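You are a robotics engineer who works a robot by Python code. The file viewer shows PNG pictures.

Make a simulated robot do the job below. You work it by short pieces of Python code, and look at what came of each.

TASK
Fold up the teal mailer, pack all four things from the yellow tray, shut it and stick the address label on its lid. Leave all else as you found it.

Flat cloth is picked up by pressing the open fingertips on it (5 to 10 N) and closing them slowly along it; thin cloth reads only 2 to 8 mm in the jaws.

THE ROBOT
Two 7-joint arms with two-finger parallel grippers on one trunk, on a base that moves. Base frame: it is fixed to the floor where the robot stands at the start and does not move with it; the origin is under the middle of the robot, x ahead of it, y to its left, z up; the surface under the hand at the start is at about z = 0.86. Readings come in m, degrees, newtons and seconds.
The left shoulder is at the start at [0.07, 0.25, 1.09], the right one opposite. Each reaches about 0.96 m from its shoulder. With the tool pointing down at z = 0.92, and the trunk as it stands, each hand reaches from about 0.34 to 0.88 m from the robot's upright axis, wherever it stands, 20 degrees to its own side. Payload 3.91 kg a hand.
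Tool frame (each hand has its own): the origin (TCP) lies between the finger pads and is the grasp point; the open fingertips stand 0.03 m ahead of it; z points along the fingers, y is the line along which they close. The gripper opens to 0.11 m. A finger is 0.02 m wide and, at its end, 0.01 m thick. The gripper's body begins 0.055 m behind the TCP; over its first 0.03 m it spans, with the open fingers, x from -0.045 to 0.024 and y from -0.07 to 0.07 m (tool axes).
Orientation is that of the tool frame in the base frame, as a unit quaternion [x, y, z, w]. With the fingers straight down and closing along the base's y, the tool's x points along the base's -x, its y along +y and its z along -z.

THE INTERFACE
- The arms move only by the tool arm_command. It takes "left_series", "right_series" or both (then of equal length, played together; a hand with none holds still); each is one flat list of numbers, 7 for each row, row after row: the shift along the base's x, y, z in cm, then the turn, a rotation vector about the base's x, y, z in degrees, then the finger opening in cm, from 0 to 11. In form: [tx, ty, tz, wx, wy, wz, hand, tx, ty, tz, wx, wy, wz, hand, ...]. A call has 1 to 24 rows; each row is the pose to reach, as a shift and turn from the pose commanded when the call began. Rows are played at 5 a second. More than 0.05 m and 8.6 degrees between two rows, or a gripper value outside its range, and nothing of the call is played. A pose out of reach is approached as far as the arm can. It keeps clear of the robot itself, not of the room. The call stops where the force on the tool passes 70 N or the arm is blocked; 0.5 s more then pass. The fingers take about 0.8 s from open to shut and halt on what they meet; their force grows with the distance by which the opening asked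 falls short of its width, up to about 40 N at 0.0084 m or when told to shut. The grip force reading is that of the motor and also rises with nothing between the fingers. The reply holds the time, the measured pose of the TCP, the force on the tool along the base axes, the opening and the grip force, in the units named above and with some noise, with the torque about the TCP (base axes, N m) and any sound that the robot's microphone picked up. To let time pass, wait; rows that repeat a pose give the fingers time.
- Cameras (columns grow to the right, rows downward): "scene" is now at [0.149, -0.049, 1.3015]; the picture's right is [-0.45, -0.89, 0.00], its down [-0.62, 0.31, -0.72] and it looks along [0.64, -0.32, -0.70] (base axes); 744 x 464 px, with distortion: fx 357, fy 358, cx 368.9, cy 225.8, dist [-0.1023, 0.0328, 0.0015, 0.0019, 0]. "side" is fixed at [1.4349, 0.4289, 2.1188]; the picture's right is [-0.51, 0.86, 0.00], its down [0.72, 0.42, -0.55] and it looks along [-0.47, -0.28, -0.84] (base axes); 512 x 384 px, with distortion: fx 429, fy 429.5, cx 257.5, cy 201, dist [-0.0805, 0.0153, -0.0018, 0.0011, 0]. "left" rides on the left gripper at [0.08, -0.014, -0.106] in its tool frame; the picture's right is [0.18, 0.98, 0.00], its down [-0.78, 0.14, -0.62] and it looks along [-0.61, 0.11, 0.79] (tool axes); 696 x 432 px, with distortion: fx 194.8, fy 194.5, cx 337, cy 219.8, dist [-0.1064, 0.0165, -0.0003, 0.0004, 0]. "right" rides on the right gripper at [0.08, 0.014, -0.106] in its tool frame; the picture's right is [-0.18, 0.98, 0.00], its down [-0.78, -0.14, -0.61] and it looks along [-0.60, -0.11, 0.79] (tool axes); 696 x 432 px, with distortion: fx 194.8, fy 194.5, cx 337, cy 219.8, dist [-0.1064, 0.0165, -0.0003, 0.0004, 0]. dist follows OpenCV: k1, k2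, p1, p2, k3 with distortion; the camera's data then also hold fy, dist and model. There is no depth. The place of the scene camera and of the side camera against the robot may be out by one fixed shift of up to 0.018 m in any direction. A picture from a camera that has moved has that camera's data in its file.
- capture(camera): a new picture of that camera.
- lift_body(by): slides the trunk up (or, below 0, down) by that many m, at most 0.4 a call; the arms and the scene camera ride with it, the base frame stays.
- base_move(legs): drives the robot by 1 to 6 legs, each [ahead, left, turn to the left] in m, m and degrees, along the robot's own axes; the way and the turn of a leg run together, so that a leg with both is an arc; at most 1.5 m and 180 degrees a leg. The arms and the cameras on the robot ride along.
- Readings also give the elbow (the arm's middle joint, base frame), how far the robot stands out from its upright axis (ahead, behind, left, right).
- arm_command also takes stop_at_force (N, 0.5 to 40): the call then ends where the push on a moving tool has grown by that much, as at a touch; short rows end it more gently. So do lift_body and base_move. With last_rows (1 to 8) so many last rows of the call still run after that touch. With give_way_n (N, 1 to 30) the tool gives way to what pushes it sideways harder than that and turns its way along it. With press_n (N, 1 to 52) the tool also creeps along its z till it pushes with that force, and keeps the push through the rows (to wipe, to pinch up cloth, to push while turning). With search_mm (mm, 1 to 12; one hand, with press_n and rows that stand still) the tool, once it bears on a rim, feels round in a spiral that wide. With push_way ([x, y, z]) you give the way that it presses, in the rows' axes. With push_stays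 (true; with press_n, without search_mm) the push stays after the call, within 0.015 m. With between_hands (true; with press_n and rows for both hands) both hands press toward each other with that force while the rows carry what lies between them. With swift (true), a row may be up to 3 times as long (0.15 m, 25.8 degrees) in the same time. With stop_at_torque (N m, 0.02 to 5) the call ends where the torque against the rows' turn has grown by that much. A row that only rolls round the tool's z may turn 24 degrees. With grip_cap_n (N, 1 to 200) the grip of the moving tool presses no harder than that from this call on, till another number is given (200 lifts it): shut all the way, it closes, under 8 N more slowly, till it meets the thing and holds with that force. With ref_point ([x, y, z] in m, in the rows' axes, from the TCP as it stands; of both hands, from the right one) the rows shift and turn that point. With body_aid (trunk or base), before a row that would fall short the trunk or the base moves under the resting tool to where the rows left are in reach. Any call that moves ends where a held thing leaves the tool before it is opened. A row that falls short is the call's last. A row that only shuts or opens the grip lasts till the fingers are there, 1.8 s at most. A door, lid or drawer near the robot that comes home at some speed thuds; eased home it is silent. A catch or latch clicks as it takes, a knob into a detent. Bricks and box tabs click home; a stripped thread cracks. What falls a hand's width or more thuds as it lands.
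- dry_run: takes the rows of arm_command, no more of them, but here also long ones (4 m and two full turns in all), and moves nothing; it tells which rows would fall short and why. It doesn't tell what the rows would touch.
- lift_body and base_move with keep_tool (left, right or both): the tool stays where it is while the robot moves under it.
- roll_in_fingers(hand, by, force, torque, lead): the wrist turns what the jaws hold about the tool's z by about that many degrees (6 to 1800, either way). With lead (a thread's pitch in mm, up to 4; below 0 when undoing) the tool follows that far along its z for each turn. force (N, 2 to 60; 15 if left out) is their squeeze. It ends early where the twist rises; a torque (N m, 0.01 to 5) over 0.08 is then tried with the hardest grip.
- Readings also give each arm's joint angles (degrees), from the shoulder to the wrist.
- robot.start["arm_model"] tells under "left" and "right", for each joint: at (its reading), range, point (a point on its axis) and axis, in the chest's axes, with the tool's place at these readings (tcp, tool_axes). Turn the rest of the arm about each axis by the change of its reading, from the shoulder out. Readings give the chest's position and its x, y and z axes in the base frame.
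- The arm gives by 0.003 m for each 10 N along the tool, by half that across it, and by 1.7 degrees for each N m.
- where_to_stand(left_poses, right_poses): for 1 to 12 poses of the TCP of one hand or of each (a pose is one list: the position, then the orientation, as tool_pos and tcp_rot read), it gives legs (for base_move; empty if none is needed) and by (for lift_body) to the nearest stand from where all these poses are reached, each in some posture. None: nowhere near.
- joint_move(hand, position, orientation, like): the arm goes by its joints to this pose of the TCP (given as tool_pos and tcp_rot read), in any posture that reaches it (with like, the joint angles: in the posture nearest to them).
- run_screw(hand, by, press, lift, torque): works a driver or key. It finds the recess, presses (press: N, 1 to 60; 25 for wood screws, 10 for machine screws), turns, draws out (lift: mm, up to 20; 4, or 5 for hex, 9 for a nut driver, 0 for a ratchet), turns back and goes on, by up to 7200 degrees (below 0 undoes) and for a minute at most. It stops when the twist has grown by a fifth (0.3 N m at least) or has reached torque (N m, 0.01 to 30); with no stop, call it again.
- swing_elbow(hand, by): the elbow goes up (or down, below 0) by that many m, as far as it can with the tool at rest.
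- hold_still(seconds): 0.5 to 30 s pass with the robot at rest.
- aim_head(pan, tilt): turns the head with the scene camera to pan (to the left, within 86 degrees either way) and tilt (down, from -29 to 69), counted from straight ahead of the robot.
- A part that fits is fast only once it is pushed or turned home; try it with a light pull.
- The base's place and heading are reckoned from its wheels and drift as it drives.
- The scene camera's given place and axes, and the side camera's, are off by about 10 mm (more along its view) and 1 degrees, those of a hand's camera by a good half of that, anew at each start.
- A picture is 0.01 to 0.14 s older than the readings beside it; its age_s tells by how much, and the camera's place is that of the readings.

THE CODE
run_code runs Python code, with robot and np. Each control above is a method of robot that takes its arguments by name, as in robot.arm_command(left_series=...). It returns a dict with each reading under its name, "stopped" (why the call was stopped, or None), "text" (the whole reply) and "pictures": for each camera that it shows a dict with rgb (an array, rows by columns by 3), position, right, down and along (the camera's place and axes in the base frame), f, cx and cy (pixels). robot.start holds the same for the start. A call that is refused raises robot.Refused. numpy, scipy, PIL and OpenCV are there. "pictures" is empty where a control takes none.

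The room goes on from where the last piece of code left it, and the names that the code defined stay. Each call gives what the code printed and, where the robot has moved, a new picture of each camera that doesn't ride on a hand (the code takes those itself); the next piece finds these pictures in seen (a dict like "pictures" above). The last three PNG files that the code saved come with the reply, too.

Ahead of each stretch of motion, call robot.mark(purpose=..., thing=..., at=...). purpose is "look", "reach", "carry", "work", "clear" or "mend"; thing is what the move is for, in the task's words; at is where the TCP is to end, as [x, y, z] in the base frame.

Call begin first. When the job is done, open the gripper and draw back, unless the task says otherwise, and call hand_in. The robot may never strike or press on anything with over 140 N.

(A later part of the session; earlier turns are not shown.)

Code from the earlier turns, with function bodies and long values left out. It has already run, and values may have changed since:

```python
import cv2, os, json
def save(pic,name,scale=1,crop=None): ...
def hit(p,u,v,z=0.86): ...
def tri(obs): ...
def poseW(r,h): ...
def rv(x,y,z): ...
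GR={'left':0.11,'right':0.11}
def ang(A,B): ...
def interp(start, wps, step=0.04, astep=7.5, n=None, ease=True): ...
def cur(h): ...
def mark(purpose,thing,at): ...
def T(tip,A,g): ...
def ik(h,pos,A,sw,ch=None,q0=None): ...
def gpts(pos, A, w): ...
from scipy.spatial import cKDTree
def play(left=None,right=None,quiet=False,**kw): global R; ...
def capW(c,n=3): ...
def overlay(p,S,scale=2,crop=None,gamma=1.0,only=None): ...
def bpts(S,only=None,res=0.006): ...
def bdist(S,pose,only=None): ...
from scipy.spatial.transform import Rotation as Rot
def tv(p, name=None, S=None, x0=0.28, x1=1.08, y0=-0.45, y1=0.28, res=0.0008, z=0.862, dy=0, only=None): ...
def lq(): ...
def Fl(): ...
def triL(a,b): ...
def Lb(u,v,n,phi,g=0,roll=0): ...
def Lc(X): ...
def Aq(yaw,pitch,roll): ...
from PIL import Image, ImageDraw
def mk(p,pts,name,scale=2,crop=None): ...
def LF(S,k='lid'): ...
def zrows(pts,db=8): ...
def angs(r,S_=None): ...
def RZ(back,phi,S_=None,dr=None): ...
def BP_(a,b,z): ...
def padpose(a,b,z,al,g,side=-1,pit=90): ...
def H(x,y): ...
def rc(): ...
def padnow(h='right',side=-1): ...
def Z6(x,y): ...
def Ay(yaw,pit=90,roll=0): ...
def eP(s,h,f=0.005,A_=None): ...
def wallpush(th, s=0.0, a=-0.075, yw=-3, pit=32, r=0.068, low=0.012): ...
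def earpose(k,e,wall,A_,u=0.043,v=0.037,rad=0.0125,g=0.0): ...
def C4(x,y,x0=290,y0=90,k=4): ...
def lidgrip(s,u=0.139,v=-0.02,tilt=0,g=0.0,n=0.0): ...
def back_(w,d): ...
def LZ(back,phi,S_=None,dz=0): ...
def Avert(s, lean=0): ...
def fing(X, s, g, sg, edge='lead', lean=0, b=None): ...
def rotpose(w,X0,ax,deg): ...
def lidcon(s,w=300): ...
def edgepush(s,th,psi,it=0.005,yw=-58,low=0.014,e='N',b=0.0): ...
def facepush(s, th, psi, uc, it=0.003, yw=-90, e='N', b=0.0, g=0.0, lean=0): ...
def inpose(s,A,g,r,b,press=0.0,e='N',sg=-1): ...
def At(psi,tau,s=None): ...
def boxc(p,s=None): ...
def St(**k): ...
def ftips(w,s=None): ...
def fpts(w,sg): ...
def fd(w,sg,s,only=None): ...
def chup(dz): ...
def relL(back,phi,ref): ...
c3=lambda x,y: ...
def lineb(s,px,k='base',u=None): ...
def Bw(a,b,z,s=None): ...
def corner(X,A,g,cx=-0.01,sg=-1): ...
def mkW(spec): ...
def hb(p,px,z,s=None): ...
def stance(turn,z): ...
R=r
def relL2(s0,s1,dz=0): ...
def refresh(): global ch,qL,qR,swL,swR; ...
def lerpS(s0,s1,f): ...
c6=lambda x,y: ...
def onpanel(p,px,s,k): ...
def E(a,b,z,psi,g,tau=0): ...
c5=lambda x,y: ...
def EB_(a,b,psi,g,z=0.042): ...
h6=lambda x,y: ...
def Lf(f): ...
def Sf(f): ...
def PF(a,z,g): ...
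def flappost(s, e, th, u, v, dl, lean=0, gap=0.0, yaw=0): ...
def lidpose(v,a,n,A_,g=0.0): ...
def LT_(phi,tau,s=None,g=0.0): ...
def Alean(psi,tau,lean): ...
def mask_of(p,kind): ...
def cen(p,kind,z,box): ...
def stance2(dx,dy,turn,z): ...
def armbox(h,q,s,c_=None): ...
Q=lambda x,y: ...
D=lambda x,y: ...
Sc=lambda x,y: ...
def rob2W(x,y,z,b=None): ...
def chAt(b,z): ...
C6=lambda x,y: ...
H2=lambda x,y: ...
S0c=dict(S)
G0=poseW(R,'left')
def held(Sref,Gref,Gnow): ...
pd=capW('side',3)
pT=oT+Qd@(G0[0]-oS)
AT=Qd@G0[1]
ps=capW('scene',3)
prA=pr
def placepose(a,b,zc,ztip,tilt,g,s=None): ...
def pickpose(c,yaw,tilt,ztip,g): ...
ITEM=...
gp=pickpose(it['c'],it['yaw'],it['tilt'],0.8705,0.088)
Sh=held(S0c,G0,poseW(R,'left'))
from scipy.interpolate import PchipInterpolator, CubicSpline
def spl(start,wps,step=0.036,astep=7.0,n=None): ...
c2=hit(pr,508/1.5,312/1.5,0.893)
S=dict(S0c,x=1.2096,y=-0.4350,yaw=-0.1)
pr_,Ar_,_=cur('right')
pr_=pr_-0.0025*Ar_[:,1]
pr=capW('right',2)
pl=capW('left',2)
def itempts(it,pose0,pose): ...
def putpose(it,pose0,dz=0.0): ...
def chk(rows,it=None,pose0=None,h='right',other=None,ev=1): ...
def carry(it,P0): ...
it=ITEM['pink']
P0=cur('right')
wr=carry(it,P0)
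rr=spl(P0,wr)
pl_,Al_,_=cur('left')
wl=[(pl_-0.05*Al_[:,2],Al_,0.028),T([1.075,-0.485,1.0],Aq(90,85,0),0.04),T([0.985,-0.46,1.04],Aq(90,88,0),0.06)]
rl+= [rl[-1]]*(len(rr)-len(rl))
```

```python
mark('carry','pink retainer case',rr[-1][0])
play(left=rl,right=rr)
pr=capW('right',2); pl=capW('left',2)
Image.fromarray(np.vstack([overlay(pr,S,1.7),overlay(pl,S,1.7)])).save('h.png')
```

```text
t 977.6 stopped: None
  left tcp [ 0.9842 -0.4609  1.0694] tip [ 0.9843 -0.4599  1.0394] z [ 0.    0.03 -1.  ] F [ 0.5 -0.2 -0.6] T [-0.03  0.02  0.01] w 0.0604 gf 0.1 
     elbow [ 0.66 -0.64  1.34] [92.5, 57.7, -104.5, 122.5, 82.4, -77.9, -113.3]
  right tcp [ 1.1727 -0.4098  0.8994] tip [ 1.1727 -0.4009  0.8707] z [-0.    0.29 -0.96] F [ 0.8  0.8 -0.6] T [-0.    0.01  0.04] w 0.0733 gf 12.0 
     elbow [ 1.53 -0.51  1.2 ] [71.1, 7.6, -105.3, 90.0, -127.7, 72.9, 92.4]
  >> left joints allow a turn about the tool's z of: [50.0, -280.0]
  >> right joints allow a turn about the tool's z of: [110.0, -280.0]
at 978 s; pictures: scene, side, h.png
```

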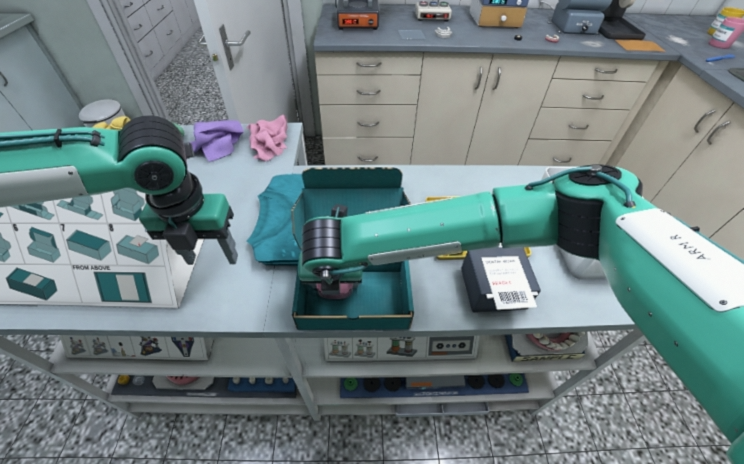

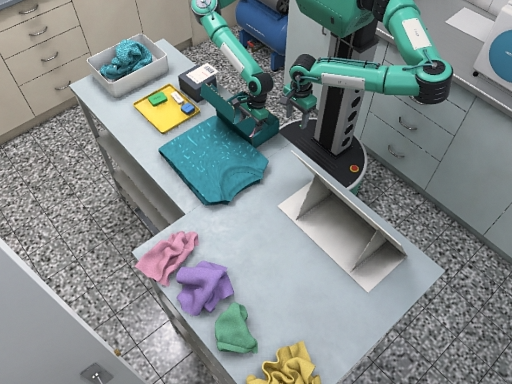

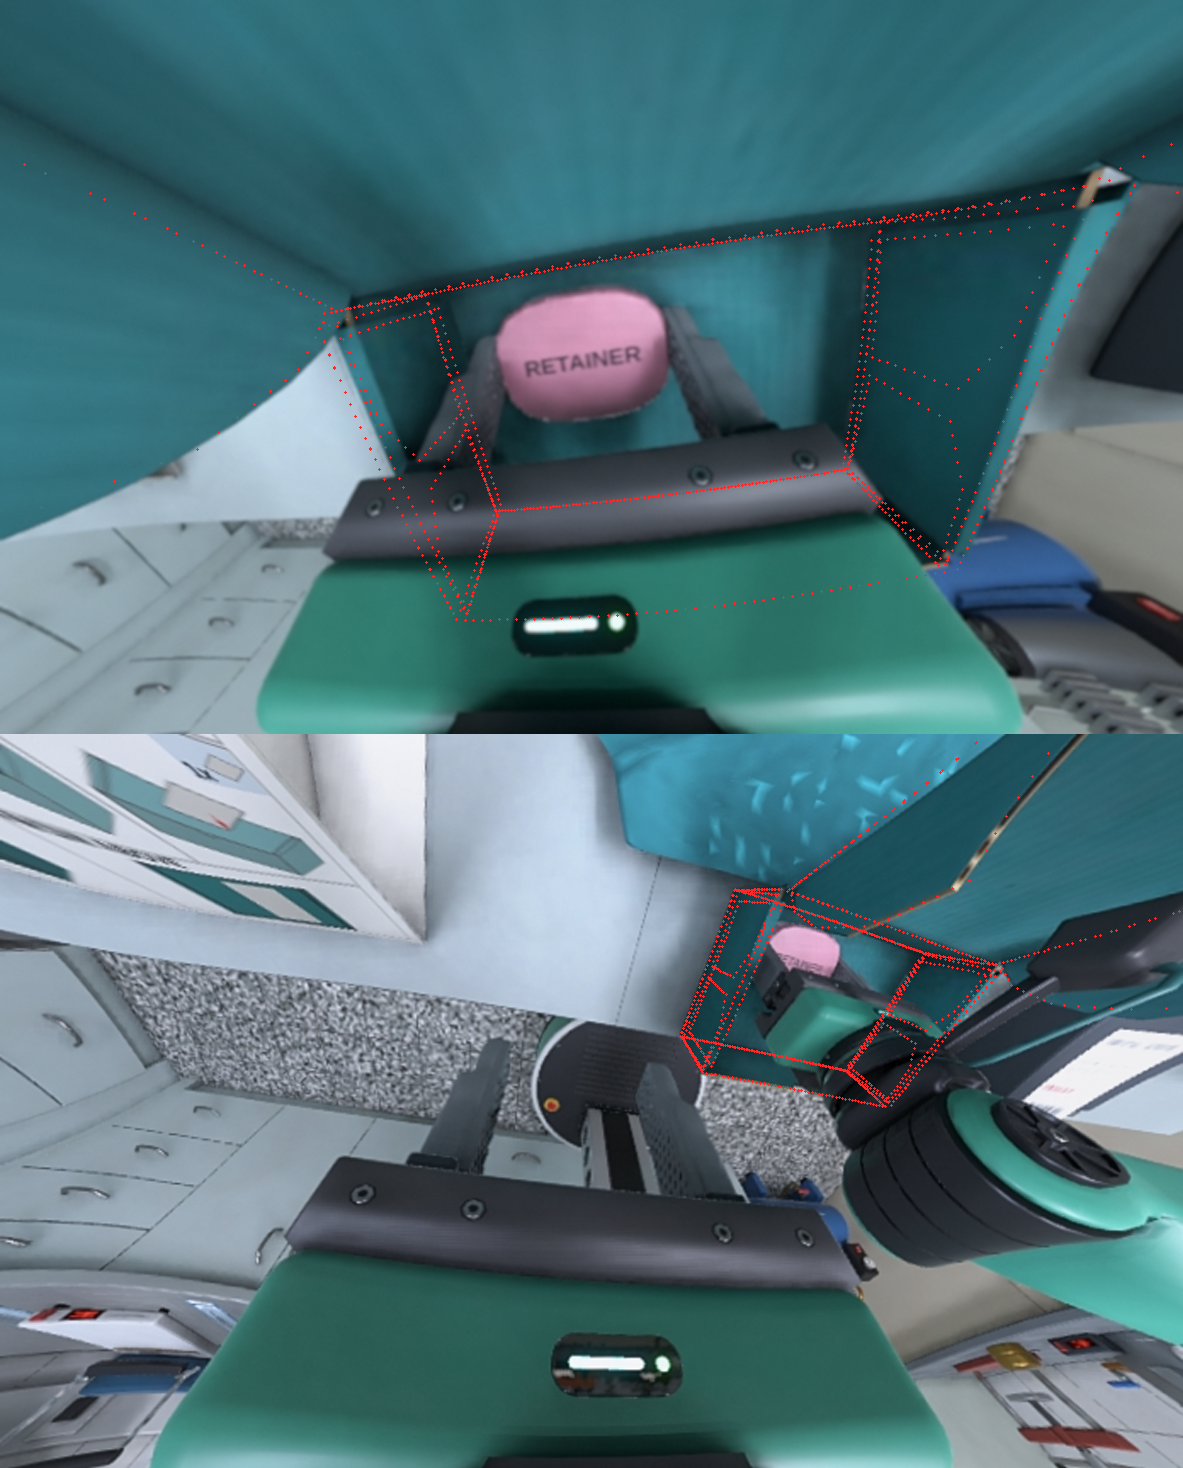

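```python
S=dict(S,x=S['x']+0.001,y=S['y']+0.0015); Sb=S
up=np.array([0,0,1.])
def back(nxt,gopen,ztip=0.869,lift=0.05,dz=-0.0015):
    p,A,_=cur('right'); p=p+dz*up; tipz=p[2]+0.03*A[2,2]
    rel=[(p,A,GR['right']),(p,A,gopen)]
    gp=pickpose(nxt['c'],nxt['yaw'],nxt['tilt'],ztip,nxt['w']+0.014); An=gp[1]
    sl=lambda f:Rot.from_rotvec(Rot.from_matrix(An@A.T).as_rotvec()*f).as_matrix()@A
    a,b,_=boxc(p+0.03*A[:,2],S)
    w=[(p+0.03*up,A,gopen),T(Bw(a+0.012,min(b,0.0)-0.008,0.088),A,gopen),T(Bw(0.135,-0.040,0.112),sl(0.15),gp[2]),
       T([1.43,-0.39,0.982],sl(0.6),gp[2]),(gp[0]-lift*An[:,2],An,gp[2])]
    return rel,spl((p,A,gopen),w),gp
ITEM['white']['tilt']=0
it=ITEM['white']; rel,rr,gp=back(it,0.081,lift=0.085)
chk(rr)
print('block top', tri([(ps,230+952/4,100+600/4),(pd,120+545/7,40+345/7)]))
```

```text
[ 1.173 -0.4    0.885] q[  76.    7. -109.   91. -123.   70.   94.] e0.00 hand 0.007 arm 0.049
[ 1.175 -0.407  0.916] q[  78.    8. -107.   95. -121.   73.   95.] e0.00 hand 0.008 arm 0.062
[ 1.181 -0.433  0.943] q[  80.   10. -106.  102. -121.   76.   98.] e0.00 hand 0.018 arm 0.096
[ 1.193 -0.447  0.954] q[  81.   12. -106.  106. -121.   77.  100.] e0.00 hand 0.034 arm 0.116
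[ 1.219 -0.456  0.96 ] q[  82.   16. -106.  110. -121.   78.  100.] e0.00 hand 0.044 arm 0.126
[ 1.256 -0.464  0.965] q[  82.   21. -106.  115. -122.   78.   99.] e0.00 hand 0.031 arm 0.121
[ 1.295 -0.47   0.969] q[  82.   27. -106.  119. -122.   78.   97.] e0.00 hand 0.04 arm 0.118
[ 1.331 -0.473  0.972] q[  81.   33. -105.  122. -122.   77.   94.] e0.00 hand 0.044 arm 0.121
[ 1.358 -0.471  0.975] q[  81.   38. -105.  123. -121.   77.   91.] e0.00 hand 0.042 arm 0.124
[ 1.381 -0.452  0.978] q[  81.   41. -103.  120. -117.   76.   85.] e0.00 hand 0.047 arm 0.115
[ 1.403 -0.424  0.981] q[  82.   42. -101.  115. -112.   75.   78.] e0.00 hand 0.046 arm 0.104
[ 1.425 -0.395  0.982] q[  82.   43. -100.  109. -108.   75.   71.] e0.00 hand 0.055 arm 0.103
[ 1.447 -0.373  0.981] q[  82.   44.  -99.  104. -104.   75.   65.] e0.00 hand 0.069 arm 0.112
[ 1.47  -0.352  0.975] q[  81.   44.  -98.   98. -102.   75.   59.] e0.00 hand 0.088 arm 0.126
[ 1.493 -0.33   0.966] q[ 80.  44. -97.  92. -99.  75.  54.] e0.00 hand 0.107 arm 0.144
[ 1.51  -0.314  0.958] q[ 79.  43. -96.  87. -98.  76.  49.] e0.00 hand 0.123 arm 0.16
[ 1.518 -0.307  0.954] q[ 79.  43. -96.  85. -97.  76.  47.] e0.00 hand 0.131 arm 0.167
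block top (array([ 1.459 , -0.3588,  0.9238]), [0.004214394592978829, 0.004214394592978547])
at 978 s; pictures: none, as the robot has not moved
```

```python
play(right=rel,quiet=True)
mark('reach','white shade box',gp[0])
play(right=rr)
pr=capW('right',3); pl=capW('left',2)
Image.fromarray(np.hstack([tv(pr,None,None,1.37,1.65,-0.38,-0.15,0.0004,0.876),tv(pr,None,None,1.37,1.65,-0.38,-0.15,0.0004,0.883)])).save('d.png')
Image.fromarray(np.vstack([overlay(pr,None,1.7),overlay(pl,S,1.7)])).save('h.png')
```

```text
t 982.7 stopped: None
  right tcp [ 1.5172 -0.3078  0.9827] tip [ 1.5171 -0.3078  0.9527] z [-0. -0. -1.] F [ 0.6 -0.3  0.4] T [ 0.01 -0.03  0.  ] w 0.0811 gf 0.1 
     elbow [ 1.75 -0.58  1.28] [81.6, 42.9, -100.0, 86.2, -95.3, 73.6, 48.3]
  >> right joints allow a turn about the tool's z of: [120.0, -220.0]
at 983 s; pictures: scene, side, d.png, h.png
```

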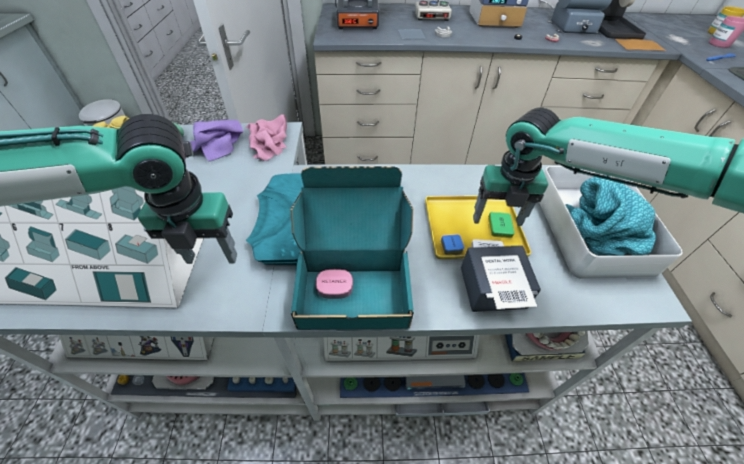

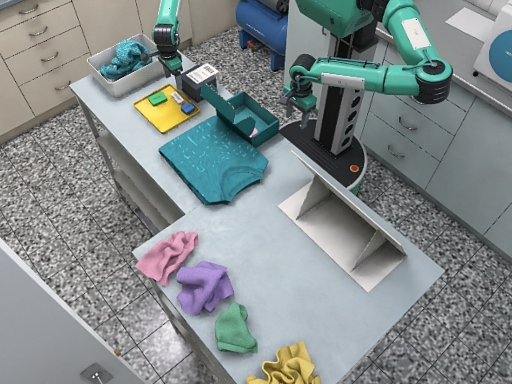

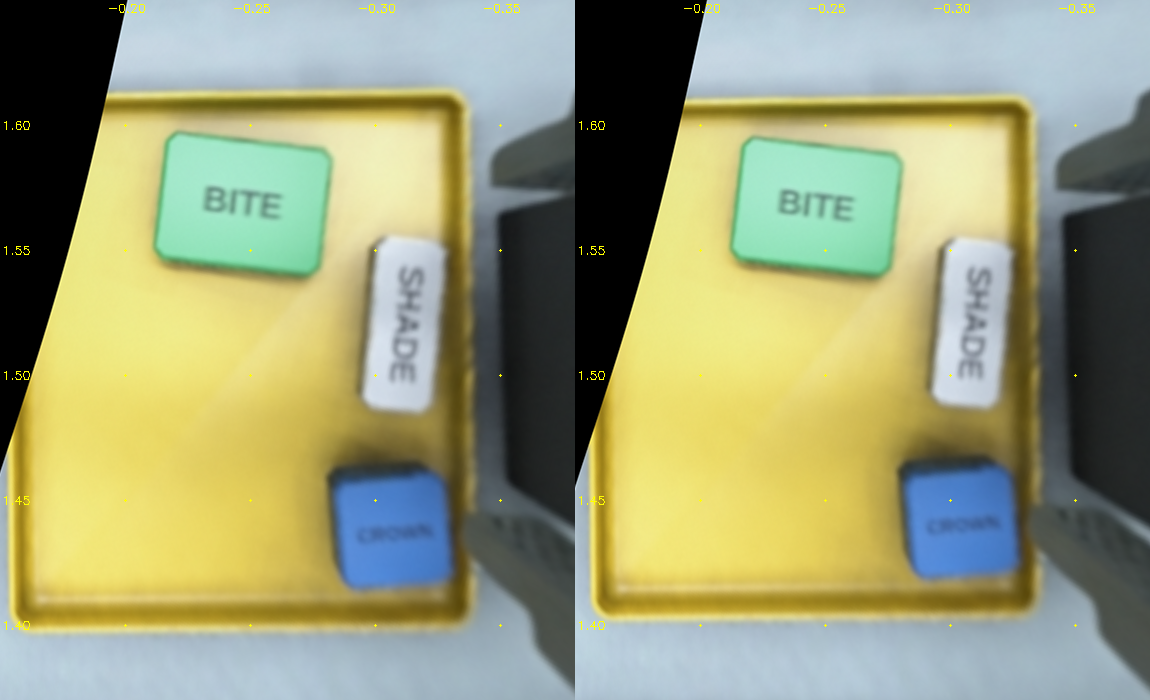

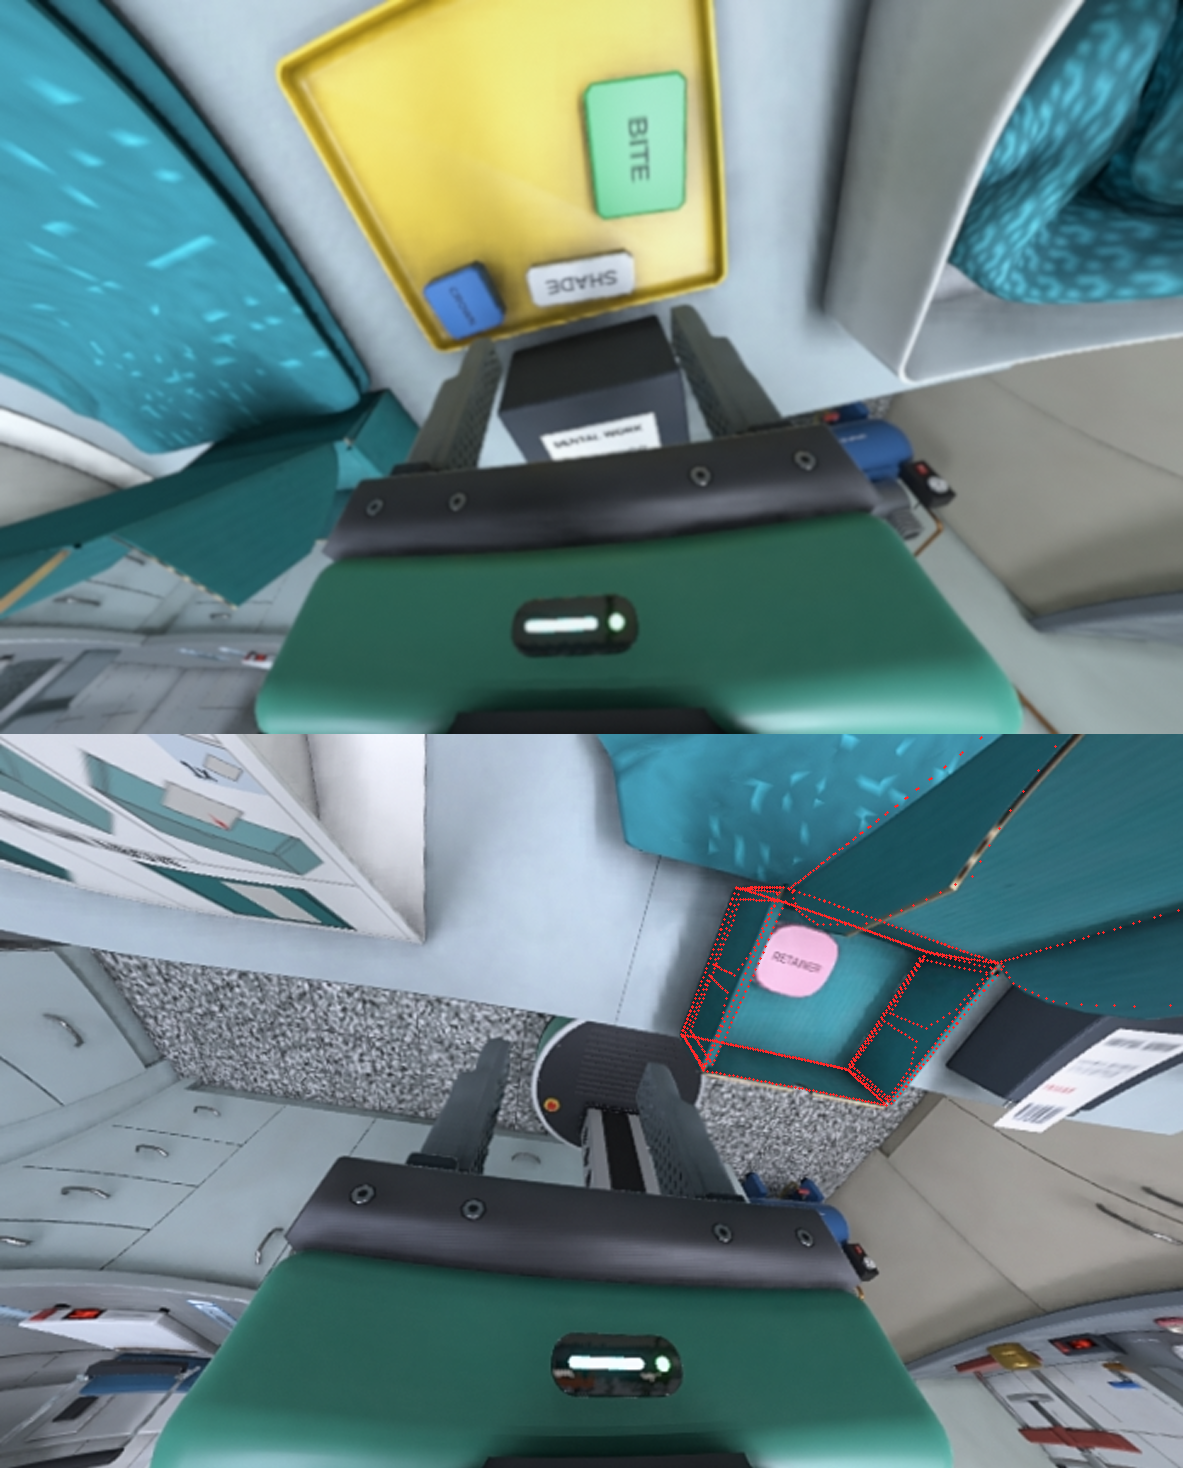

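```python
prW=pr
it.update(c=[1.520,-0.310,0.872],w=0.069,h=0.016)
gp=pickpose(np.array(it['c'])+[0,0.001,0],it['yaw'],0,0.8685,0.081)
rows=spl(cur('right'),[gp],n=5)
play(right=rows+[(gp[0],gp[1],0.0)],grip_cap_n=14)
pr=capW('right',2); save(pr,'h.png',2)
P0=cur('right'); rr=spl(P0,carry(it,P0)); chk(rr,it,P0,other=[cur('left')]*len(rr))
```

```text
t 985.2 stopped: None
  right tcp [ 1.5178 -0.3087  0.8983] tip [ 1.5179 -0.3087  0.8683] z [ 0. -0. -1.] F [-0.3  0.5 -0.1] T [-0.01 -0.   -0.03] w 0.0691 gf 11.5 
     elbow [ 1.73 -0.58  1.24] [74.8, 39.4, -102.3, 79.6, -98.6, 66.6, 47.6]
  >> right joints allow a turn about the tool's z of: [120.0, -220.0]
[ 1.517 -0.31   0.885] q[  72.   40.  -95.   80. -101.   71.   47.] e0.00 hand 0.128 arm 0.155 item 0.172 other 0.406
[ 1.514 -0.314  0.913] q[  74.   42.  -96.   84. -100.   73.   48.] e0.00 hand 0.125 arm 0.153 item 0.168 other 0.397
[ 1.501 -0.325  0.936] q[ 77.  42. -96.  88. -99.  75.  51.] e0.00 hand 0.112 arm 0.144 item 0.153 other 0.380
[ 1.479 -0.342  0.957] q[ 79.  42. -97.  93. -99.  76.  55.] e0.00 hand 0.093 arm 0.127 item 0.131 other 0.353
[ 1.453 -0.362  0.973] q[ 81.  42. -98.  98. -99.  77.  59.] e0.00 hand 0.07 arm 0.11 item 0.107 other 0.324
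[ 1.428 -0.382  0.98 ] q[ 82.  41. -99. 102. -99.  78.  64.] e0.00 hand 0.05 arm 0.095 item 0.083 other 0.298
[ 1.407 -0.406  0.98 ] q[  82.   40. -100.  105. -100.   78.   68.] e0.00 hand 0.04 arm 0.086 item 0.064 other 0.277
[ 1.387 -0.435  0.98 ] q[  82.   39. -101.  110. -101.   78.   73.] e0.00 hand 0.05 arm 0.088 item 0.059 other 0.257
[ 1.365 -0.46   0.98 ] q[  83.   37. -102.  113. -102.   78.   78.] e0.00 hand 0.05 arm 0.094 item 0.048 other 0.235
[ 1.341 -0.469  0.98 ] q[  83.   34. -102.  114. -102.   78.   82.] e0.00 hand 0.05 arm 0.094 item 0.046 other 0.211
[ 1.305 -0.466  0.978] q[  83.   28. -103.  111. -102.   78.   84.] e0.00 hand 0.053 arm 0.089 item 0.043 other 0.176
[ 1.266 -0.463  0.971] q[  83.   22. -103.  107. -101.   77.   86.] e0.00 hand 0.041 arm 0.091 item 0.038 other 0.138
[ 1.245 -0.461  0.962] q[  82.   19. -104.  104. -101.   76.   87.] e0.00 hand 0.036 arm 0.093 item 0.040 other 0.117
[ 1.244 -0.46   0.94 ] q[  80.   18. -105.  103. -103.   75.   87.] e0.00 hand 0.019 arm 0.083 item 0.030 other 0.119
[ 1.244 -0.46   0.903] q[  77.   18. -107.  100. -106.   73.   86.] e0.00 hand 0.016 arm 0.068 item 0.027 other 0.131
[ 1.244 -0.46   0.879] q[  76.   17. -108.   98. -108.   71.   86.] e0.00 hand 0.016 arm 0.06 item 0.014 other 0.141
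[ 1.244 -0.46   0.868] q[  75.   17. -108.   97. -108.   70.   85.] e0.00 hand 0.007 arm 0.051 item 0.003 other 0.141
at 985 s; pictures: scene, side, h.png
```

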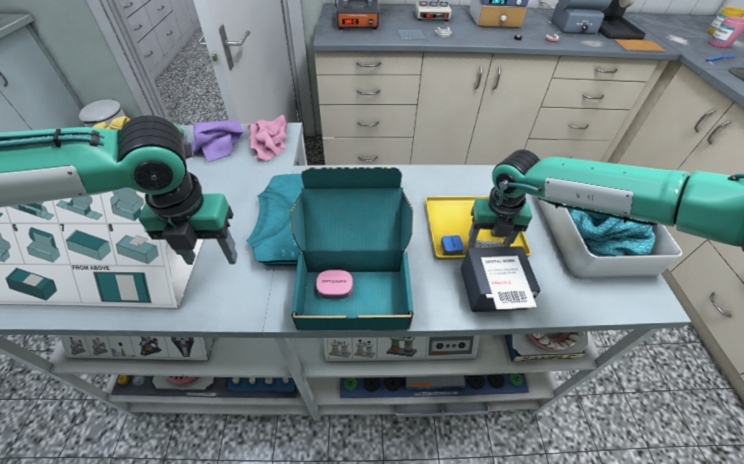

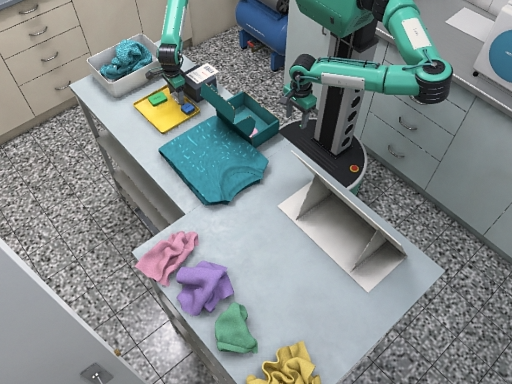

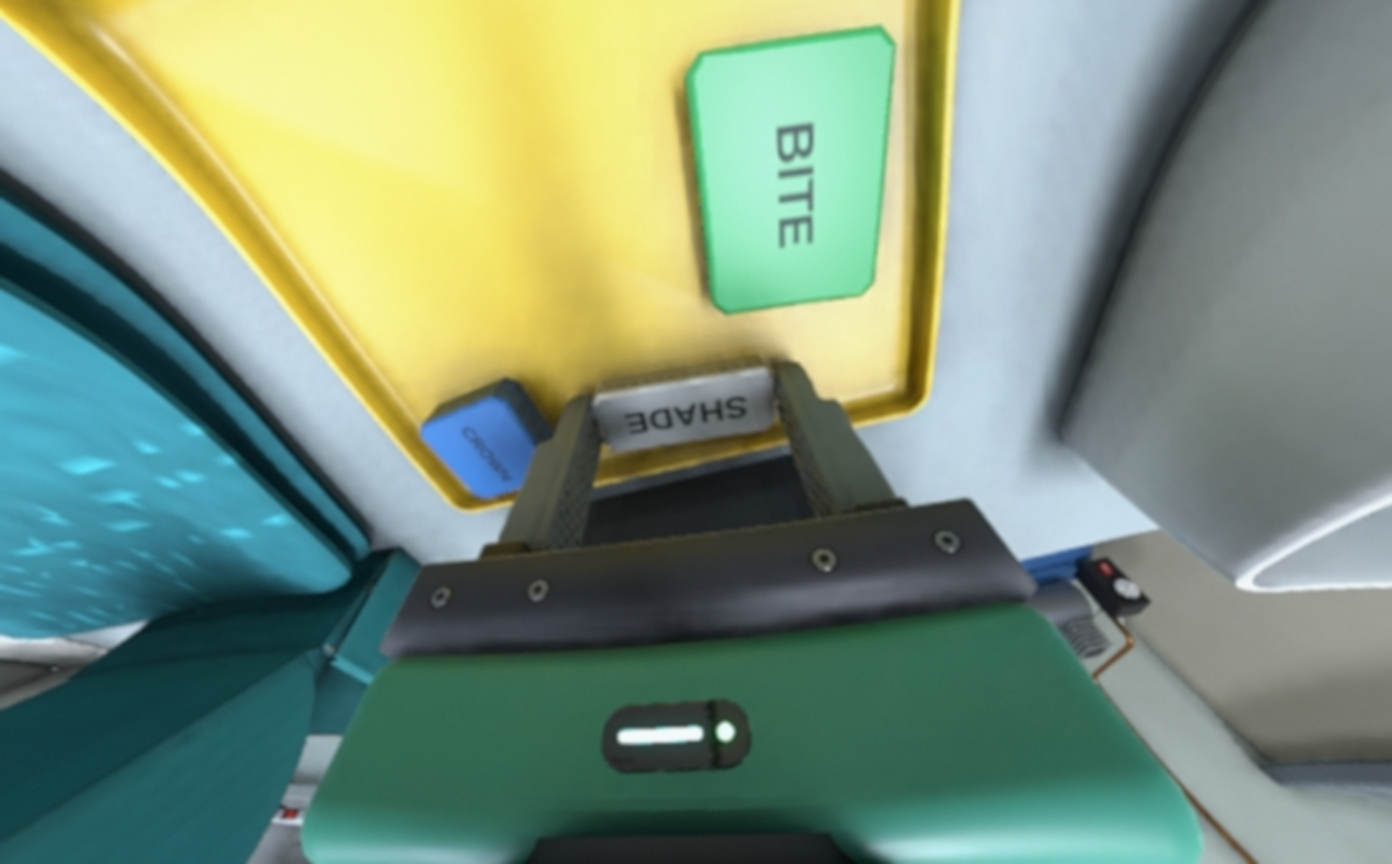

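```python
prG=pr
def t3(name,pts):
    X,res=tri(pts); print(name,X,np.round(res,4))
h17=lambda x,y:((x+.5)/1.7-.5,(y+.5)/1.7-.5); c5=lambda x,y:(245+(x+.5)/5-.5,25+(y+.5)/5-.5)
t3('BITE T',[(prG,*H2(795,200)),(prW,*h17(639,156)),(prA,*c5(926,598))])
t3('CROWN',[(prG,*H2(487,453)),(prW,*h17(462,305)),(prA,*c5(452,1000))])
t3('rim nr',[(prG,*H2(921,407)),(prW,*h17(722,281)),(prA,*c5(1146,885))])
t3('rim nl',[(prG,*H2(464,508)),(prW,*h17(441,348)),(prA,*c5(366,1130))])
Image.fromarray(np.hstack([tv(prG,None,None,1.53,1.63,-0.30,-0.20,0.0002,z) for z in (0.864,0.872,0.879)])).save('d.png')
Image.fromarray(np.hstack([tv(prA,None,None,1.38,1.48,-0.35,-0.25,0.0002,z) for z in (0.864,0.872,0.884)])).save('e.png')
```

```text
BITE T [ 1.569  -0.2497  0.8735] [0.0005 0.0004 0.0007]
CROWN [ 1.4377 -0.3051  0.8793] [0.0007 0.0009 0.0012]
rim nr [ 1.6118 -0.3355  0.8731] [0.0004 0.001  0.0015]
rim nl [ 1.4005 -0.3371  0.8722] [0.001  0.0016 0.0014]
at 985 s; pictures: d.png, e.png
```

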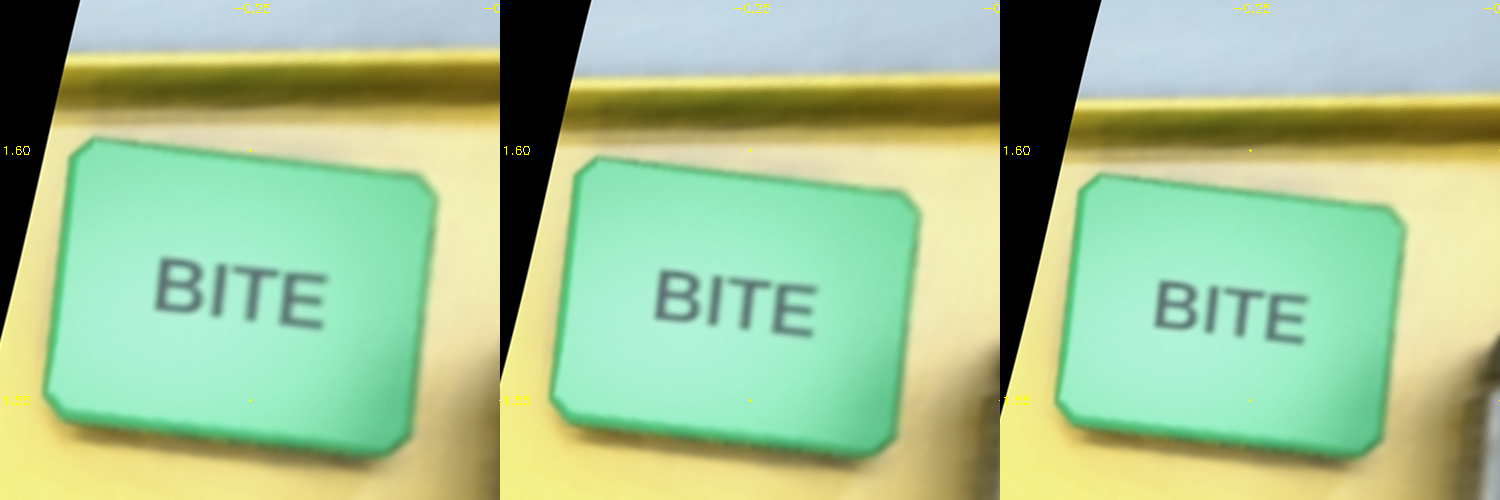

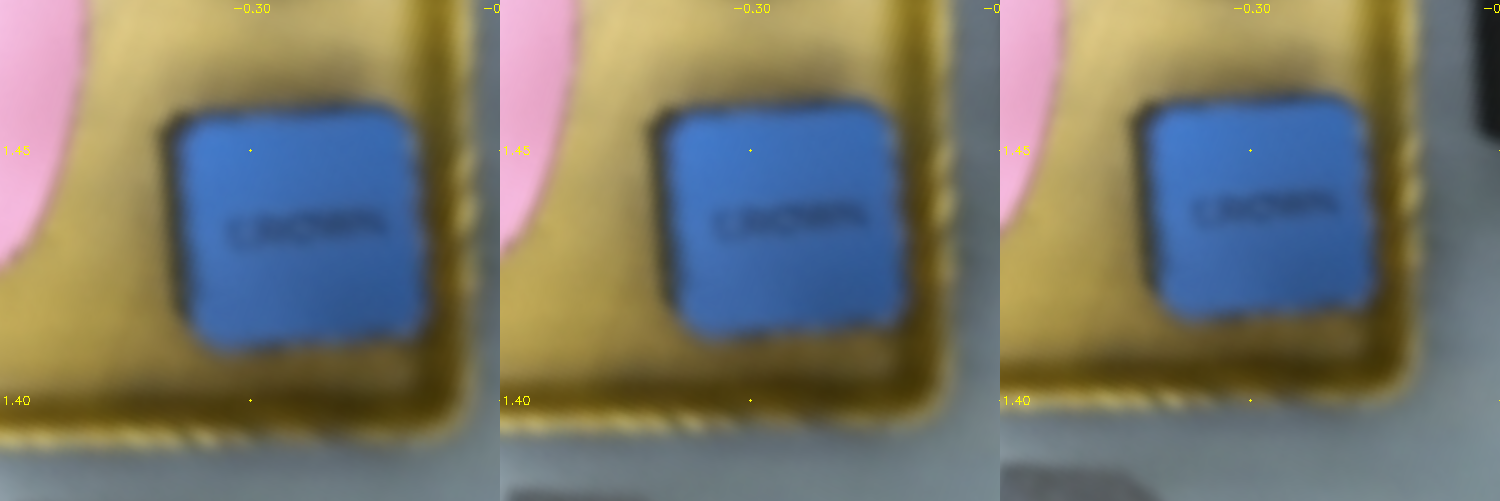

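```python
mark('carry','white shade box',rr[-1][0])
play(right=rr)
pr=capW('right',2); Image.fromarray(overlay(pr,S,2)).save('h.png')
ITEM['green'].update(c=[1.5682,-0.2465,0.870],w=0.051,h=0.013,tilt=10,a=0.048,b=0.026)
itn=dict(ITEM['green']); itn['c']=np.array(itn['c'])+rv(0,0,itn['yaw'])@np.array([0,-0.008,0])
rel,rr,gp=back(itn,0.078,ztip=0.868,lift=0.055,dz=-0.001); chk(rr,ev=2)
```

```text
t 989.6 stopped: None
  right tcp [ 1.2467 -0.4604  0.8995] tip [ 1.2468 -0.4604  0.8695] z [ 0.  0. -1.] F [0.3 0.1 0.1] T [-0.01  0.02 -0.02] w 0.0691 gf 11.4 
     elbow [ 1.6  -0.51  1.21] [72.8, 17.5, -105.6, 98.0, -110.3, 72.7, 85.3]
  >> right joints allow a turn about the tool's z of: [120.0, -260.0]
[ 1.247 -0.46   0.885] q[  76.   17. -108.   99. -108.   71.   86.] e0.00 hand 0.009 arm 0.062
[ 1.259 -0.468  0.949] q[  81.   21. -104.  106. -103.   76.   88.] e0.00 hand 0.02 arm 0.087
[ 1.322 -0.473  0.97 ] q[  82.   31. -103.  114. -104.   77.   86.] e0.00 hand 0.045 arm 0.092
[ 1.378 -0.455  0.978] q[  82.   39. -102.  115. -106.   77.   81.] e0.00 hand 0.048 arm 0.1
[ 1.424 -0.396  0.982] q[  82.   43. -100.  109. -106.   76.   72.] e0.00 hand 0.052 arm 0.1
[ 1.471 -0.351  0.976] q[  81.   45.  -98.  102. -106.   74.   64.] e0.00 hand 0.087 arm 0.125
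[ 1.518 -0.307  0.955] q[  78.   46.  -96.   93. -107.   70.   55.] e0.00 hand 0.128 arm 0.161
[ 1.558 -0.271  0.928] q[  75.   45.  -94.   83. -107.   67.   47.] e0.00 hand 0.168 arm 0.198
[ 1.566 -0.264  0.922] q[  74.   45.  -94.   81. -106.   66.   46.] e0.00 hand 0.176 arm 0.205
at 990 s; pictures: scene, side, h.png
```

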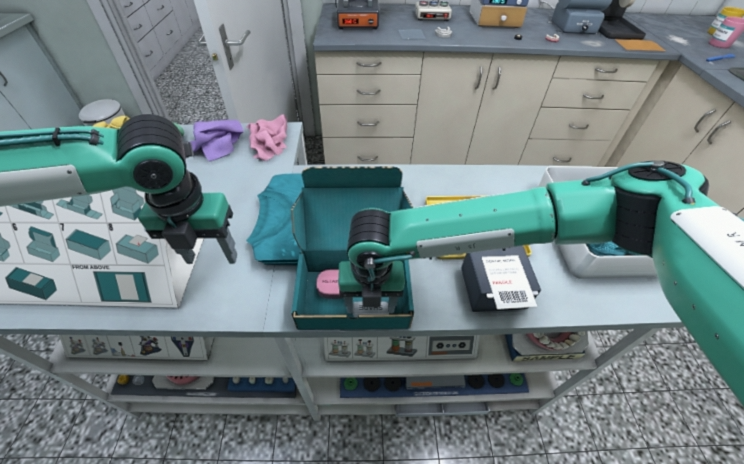

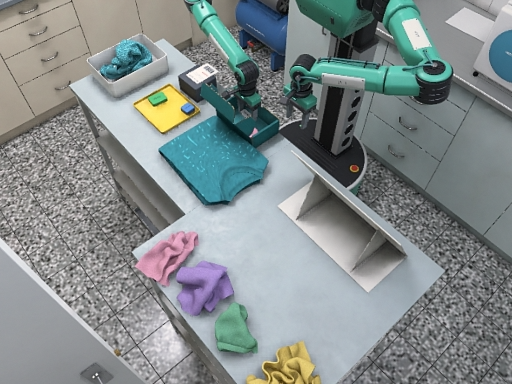

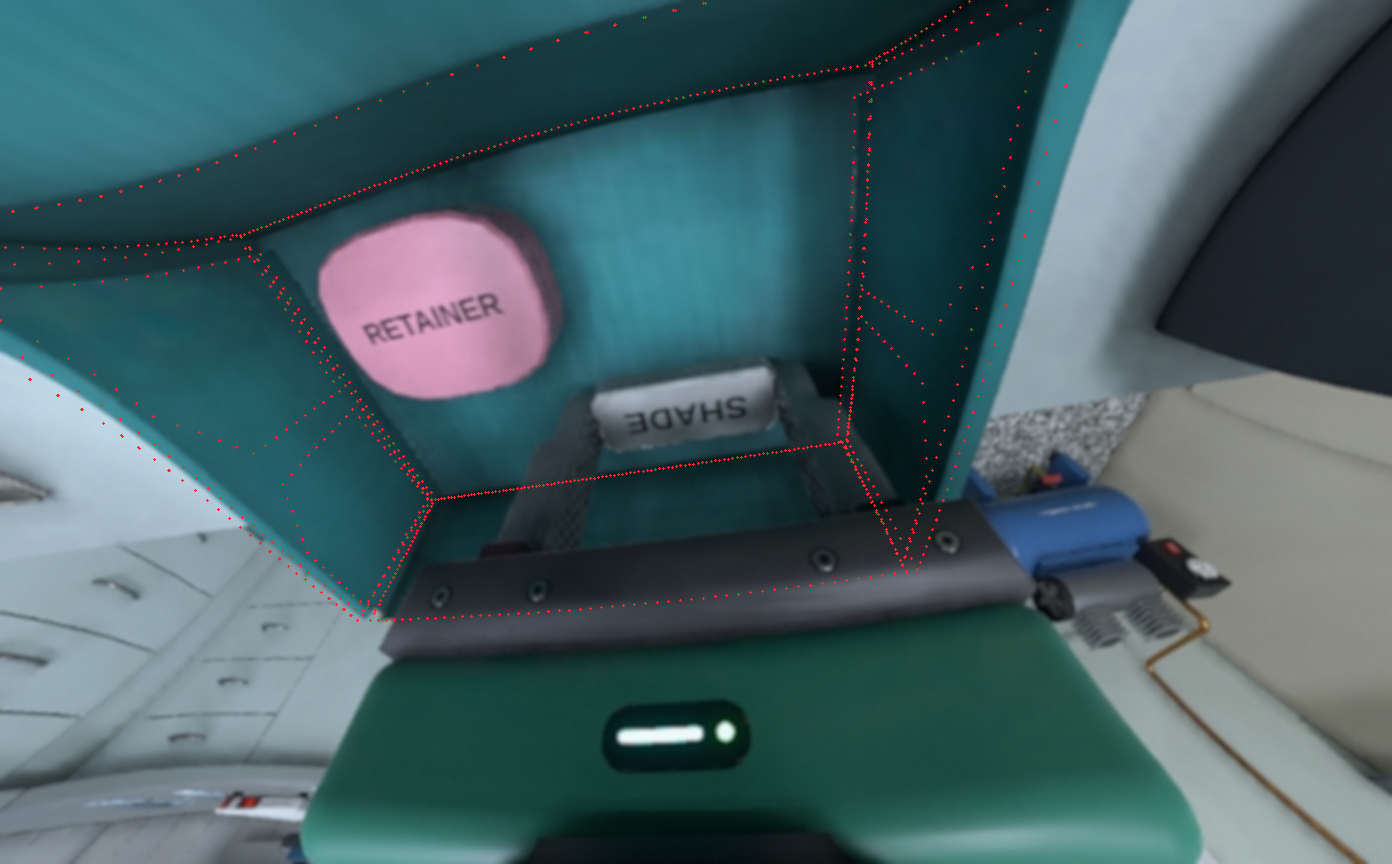

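```python
rel,rr,gp=back(itn,0.078,ztip=0.868,lift=0.055,dz=-0.002)
play(right=rel,quiet=True)
mark('reach','green bite box',gp[0])
play(right=rr)
pr=capW('right',3)
def fingmark(im,w,x1,y1,res):
    for sg in (-1,1):
        Pq=[w[0]+0.03*w[1][:,2]+w[1][:,0]*u+w[1][:,1]*sg*(w[2]/2+v) for u,v in ((-.01,0),(.01,0),(.01,.01),(-.01,.01))]
        cv2.polylines(im,[np.array([(int(round((y1-p[1])/res)),int(round((x1-p[0])/res))) for p in Pq])],True,(255,0,0),1)
    return im
gq=(gp[0]-0.001*gp[1][:,1],gp[1],0.059)
Image.fromarray(np.hstack([fingmark(tv(pr,None,None,1.52,1.63,-0.30,-0.20,0.0002,z),gq,1.63,-0.20,0.0002) for z in (0.864,0.876)])).save('d.png'); save(pr,'h.png',2)
```

```text
t 994.6 stopped: None
  right tcp [ 1.5668 -0.2681  0.9539] tip [ 1.5675 -0.263   0.9244] z [ 0.02  0.17 -0.98] F [ 0.5  0.5 -0.2] T [ 0.03 -0.03 -0.01] w 0.0646 gf 0.1 
     elbow [ 1.76 -0.59  1.27] [78.8, 44.6, -100.9, 81.2, -103.3, 63.2, 46.8]
  >> right joints allow a turn about the tool's z of: [130.0, -220.0]
at 995 s; pictures: scene, side, d.png, h.png
```

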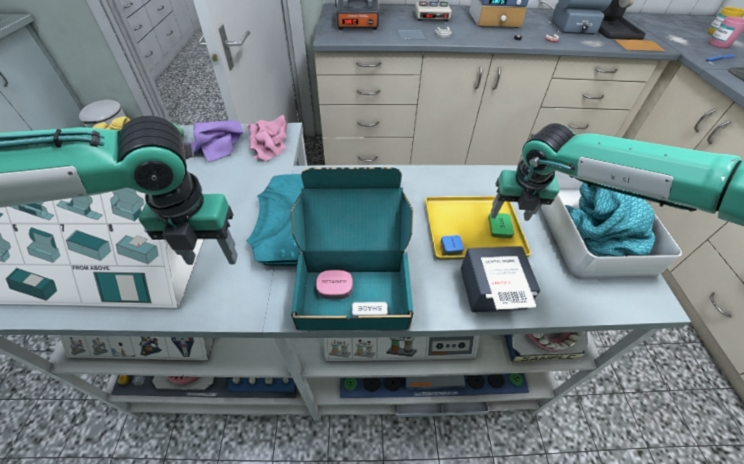

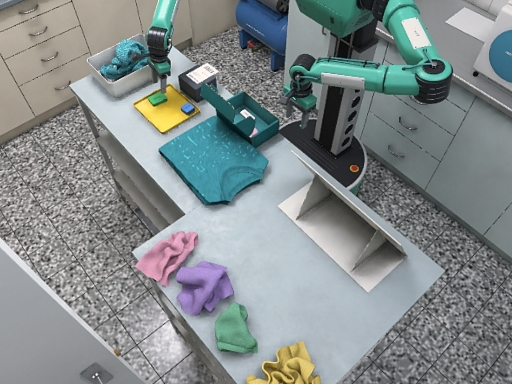

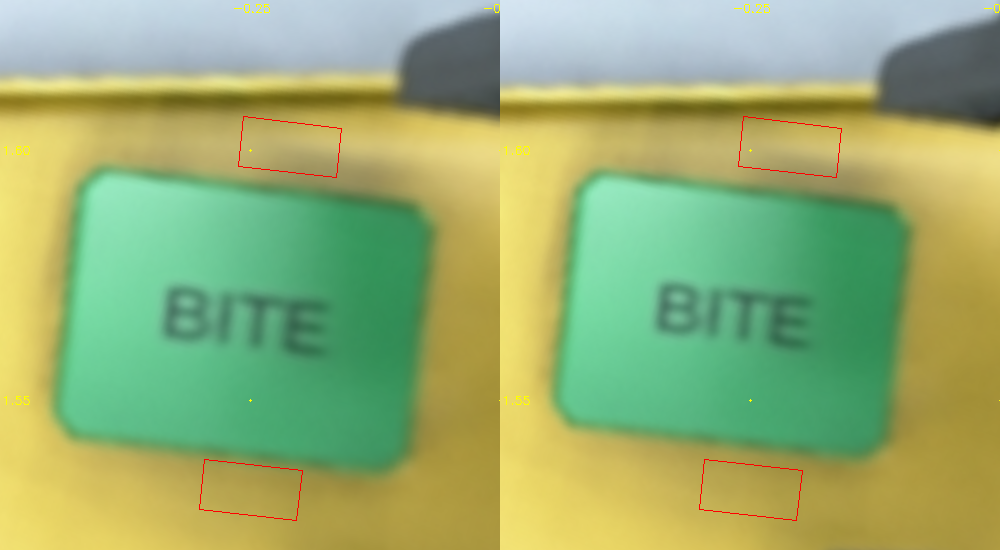

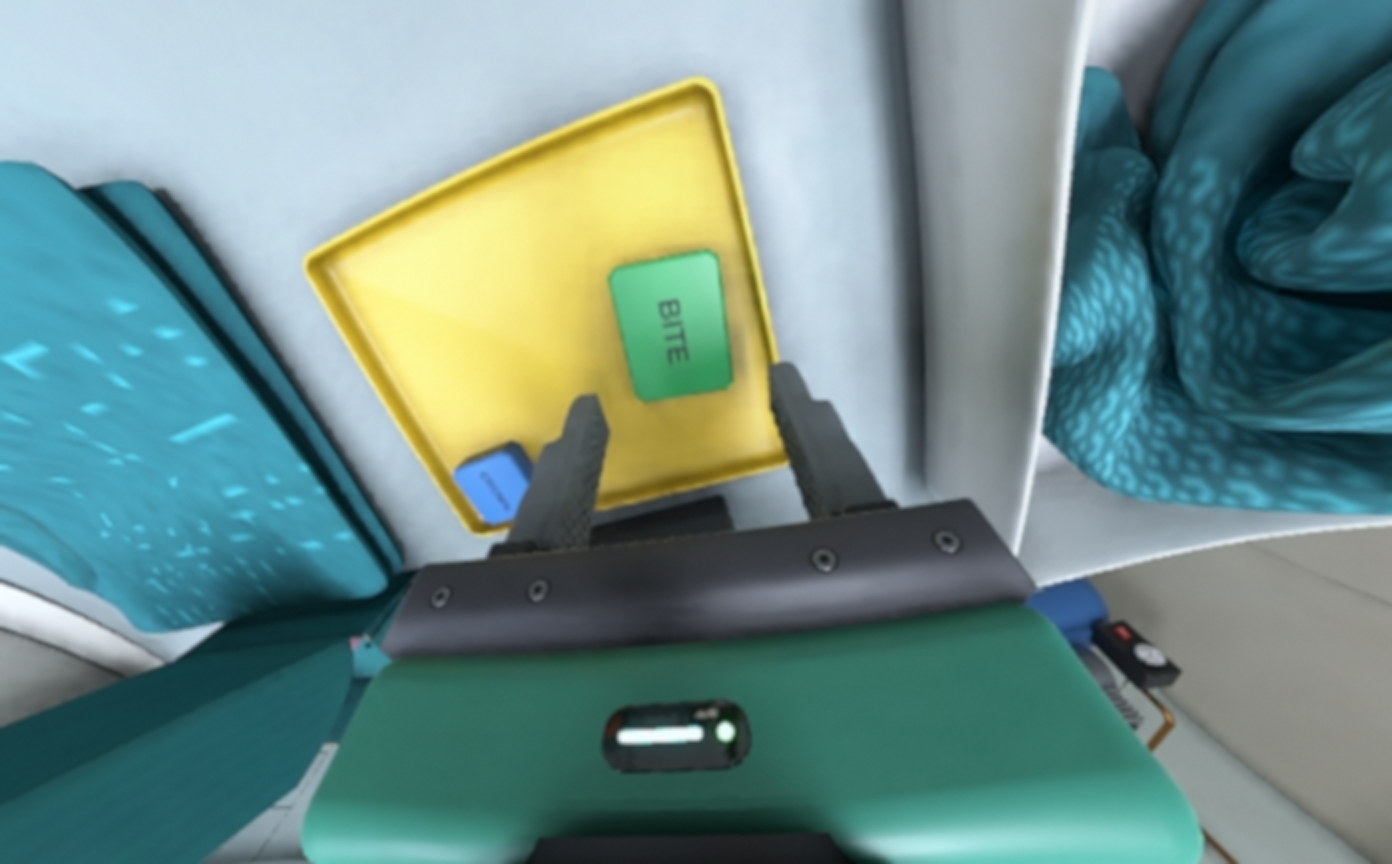

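```python
it=ITEM['green']; it['c']=[1.5668,-0.2465,0.870]
gq=(gp[0]-0.0018*gp[1][:,1],gp[1],0.059)
rows=spl(cur('right'),[(gq[0]-0.02*gq[1][:,2],gq[1],0.059),gq],n=5)
play(right=rows+[(gq[0],gq[1],0.0)],grip_cap_n=14)
pr=capW('right',2); save(pr,'h.png',2)
P0=cur('right'); rr=spl(P0,carry(it,P0)); chk(rr,it,P0)
```

```text
t 997.0 stopped: None
  right tcp [ 1.564  -0.2592  0.8954] tip [ 1.5644 -0.254   0.8659] z [ 0.01  0.17 -0.98] F [-0.5 -0.1  0.9] T [ 0.04 -0.02  0.02] w 0.0513 gf 11.2 
     elbow [ 1.74 -0.58  1.24] [74.4, 40.7, -102.2, 74.0, -103.6, 57.7, 45.0]
  >> right joints allow a turn about the tool's z of: [130.0, -210.0]
[ 1.564 -0.255  0.884] q[  71.   42.  -93.   75. -107.   63.   43.] e0.00 hand 0.174 arm 0.199 item 0.237
[ 1.56  -0.259  0.91 ] q[  73.   43.  -94.   78. -106.   65.   45.] e0.00 hand 0.171 arm 0.199 item 0.233
[ 1.549 -0.27   0.928] q[  75.   44.  -95.   83. -106.   66.   48.] e0.00 hand 0.159 arm 0.19 item 0.218
[ 1.529 -0.287  0.944] q[  77.   45.  -96.   88. -107.   68.   52.] e0.00 hand 0.14 arm 0.172 item 0.194
[ 1.503 -0.308  0.958] q[  78.   45.  -97.   94. -108.   70.   56.] e0.00 hand 0.116 arm 0.149 item 0.166
[ 1.476 -0.332  0.969] q[  80.   45.  -98.   99. -109.   71.   62.] e0.00 hand 0.091 arm 0.127 item 0.138
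[ 1.448 -0.357  0.975] q[  81.   44.  -99.  104. -110.   72.   67.] e0.00 hand 0.067 arm 0.108 item 0.110
[ 1.425 -0.38   0.978] q[  81.   43. -100.  108. -111.   73.   71.] e0.00 hand 0.049 arm 0.097 item 0.088
[ 1.405 -0.408  0.978] q[  81.   42. -101.  112. -112.   74.   76.] e0.00 hand 0.052 arm 0.095 item 0.069
[ 1.385 -0.44   0.978] q[  82.   40. -102.  117. -114.   75.   81.] e0.00 hand 0.053 arm 0.105 item 0.053
[ 1.366 -0.467  0.978] q[  82.   38. -104.  121. -116.   76.   86.] e0.00 hand 0.047 arm 0.118 item 0.052
[ 1.344 -0.477  0.978] q[  82.   35. -104.  121. -116.   77.   90.] e0.00 hand 0.046 arm 0.121 item 0.046
[ 1.311 -0.47   0.975] q[  82.   30. -104.  118. -115.   77.   92.] e0.00 hand 0.047 arm 0.111 item 0.043
[ 1.276 -0.453  0.969] q[  82.   24. -104.  112. -114.   76.   92.] e0.00 hand 0.036 arm 0.098 item 0.036
[ 1.257 -0.437  0.959] q[  82.   21. -104.  107. -113.   75.   91.] e0.00 hand 0.029 arm 0.086 item 0.035
[ 1.257 -0.425  0.937] q[  80.   20. -105.  104. -115.   73.   89.] e0.00 hand 0.013 arm 0.066 item 0.023
[ 1.257 -0.416  0.901] q[  77.   19. -107.  100. -117.   71.   87.] e0.00 hand 0.012 arm 0.044 item 0.011
[ 1.257 -0.415  0.877] q[  75.   19. -108.   98. -119.   69.   87.] e0.00 hand 0.012 arm 0.038 item 0.009
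[ 1.257 -0.415  0.866] q[  74.   18. -108.   96. -120.   68.   87.] e0.00 hand 0.003 arm 0.036 item 0.003
at 997 s; pictures: scene, side, h.png
```

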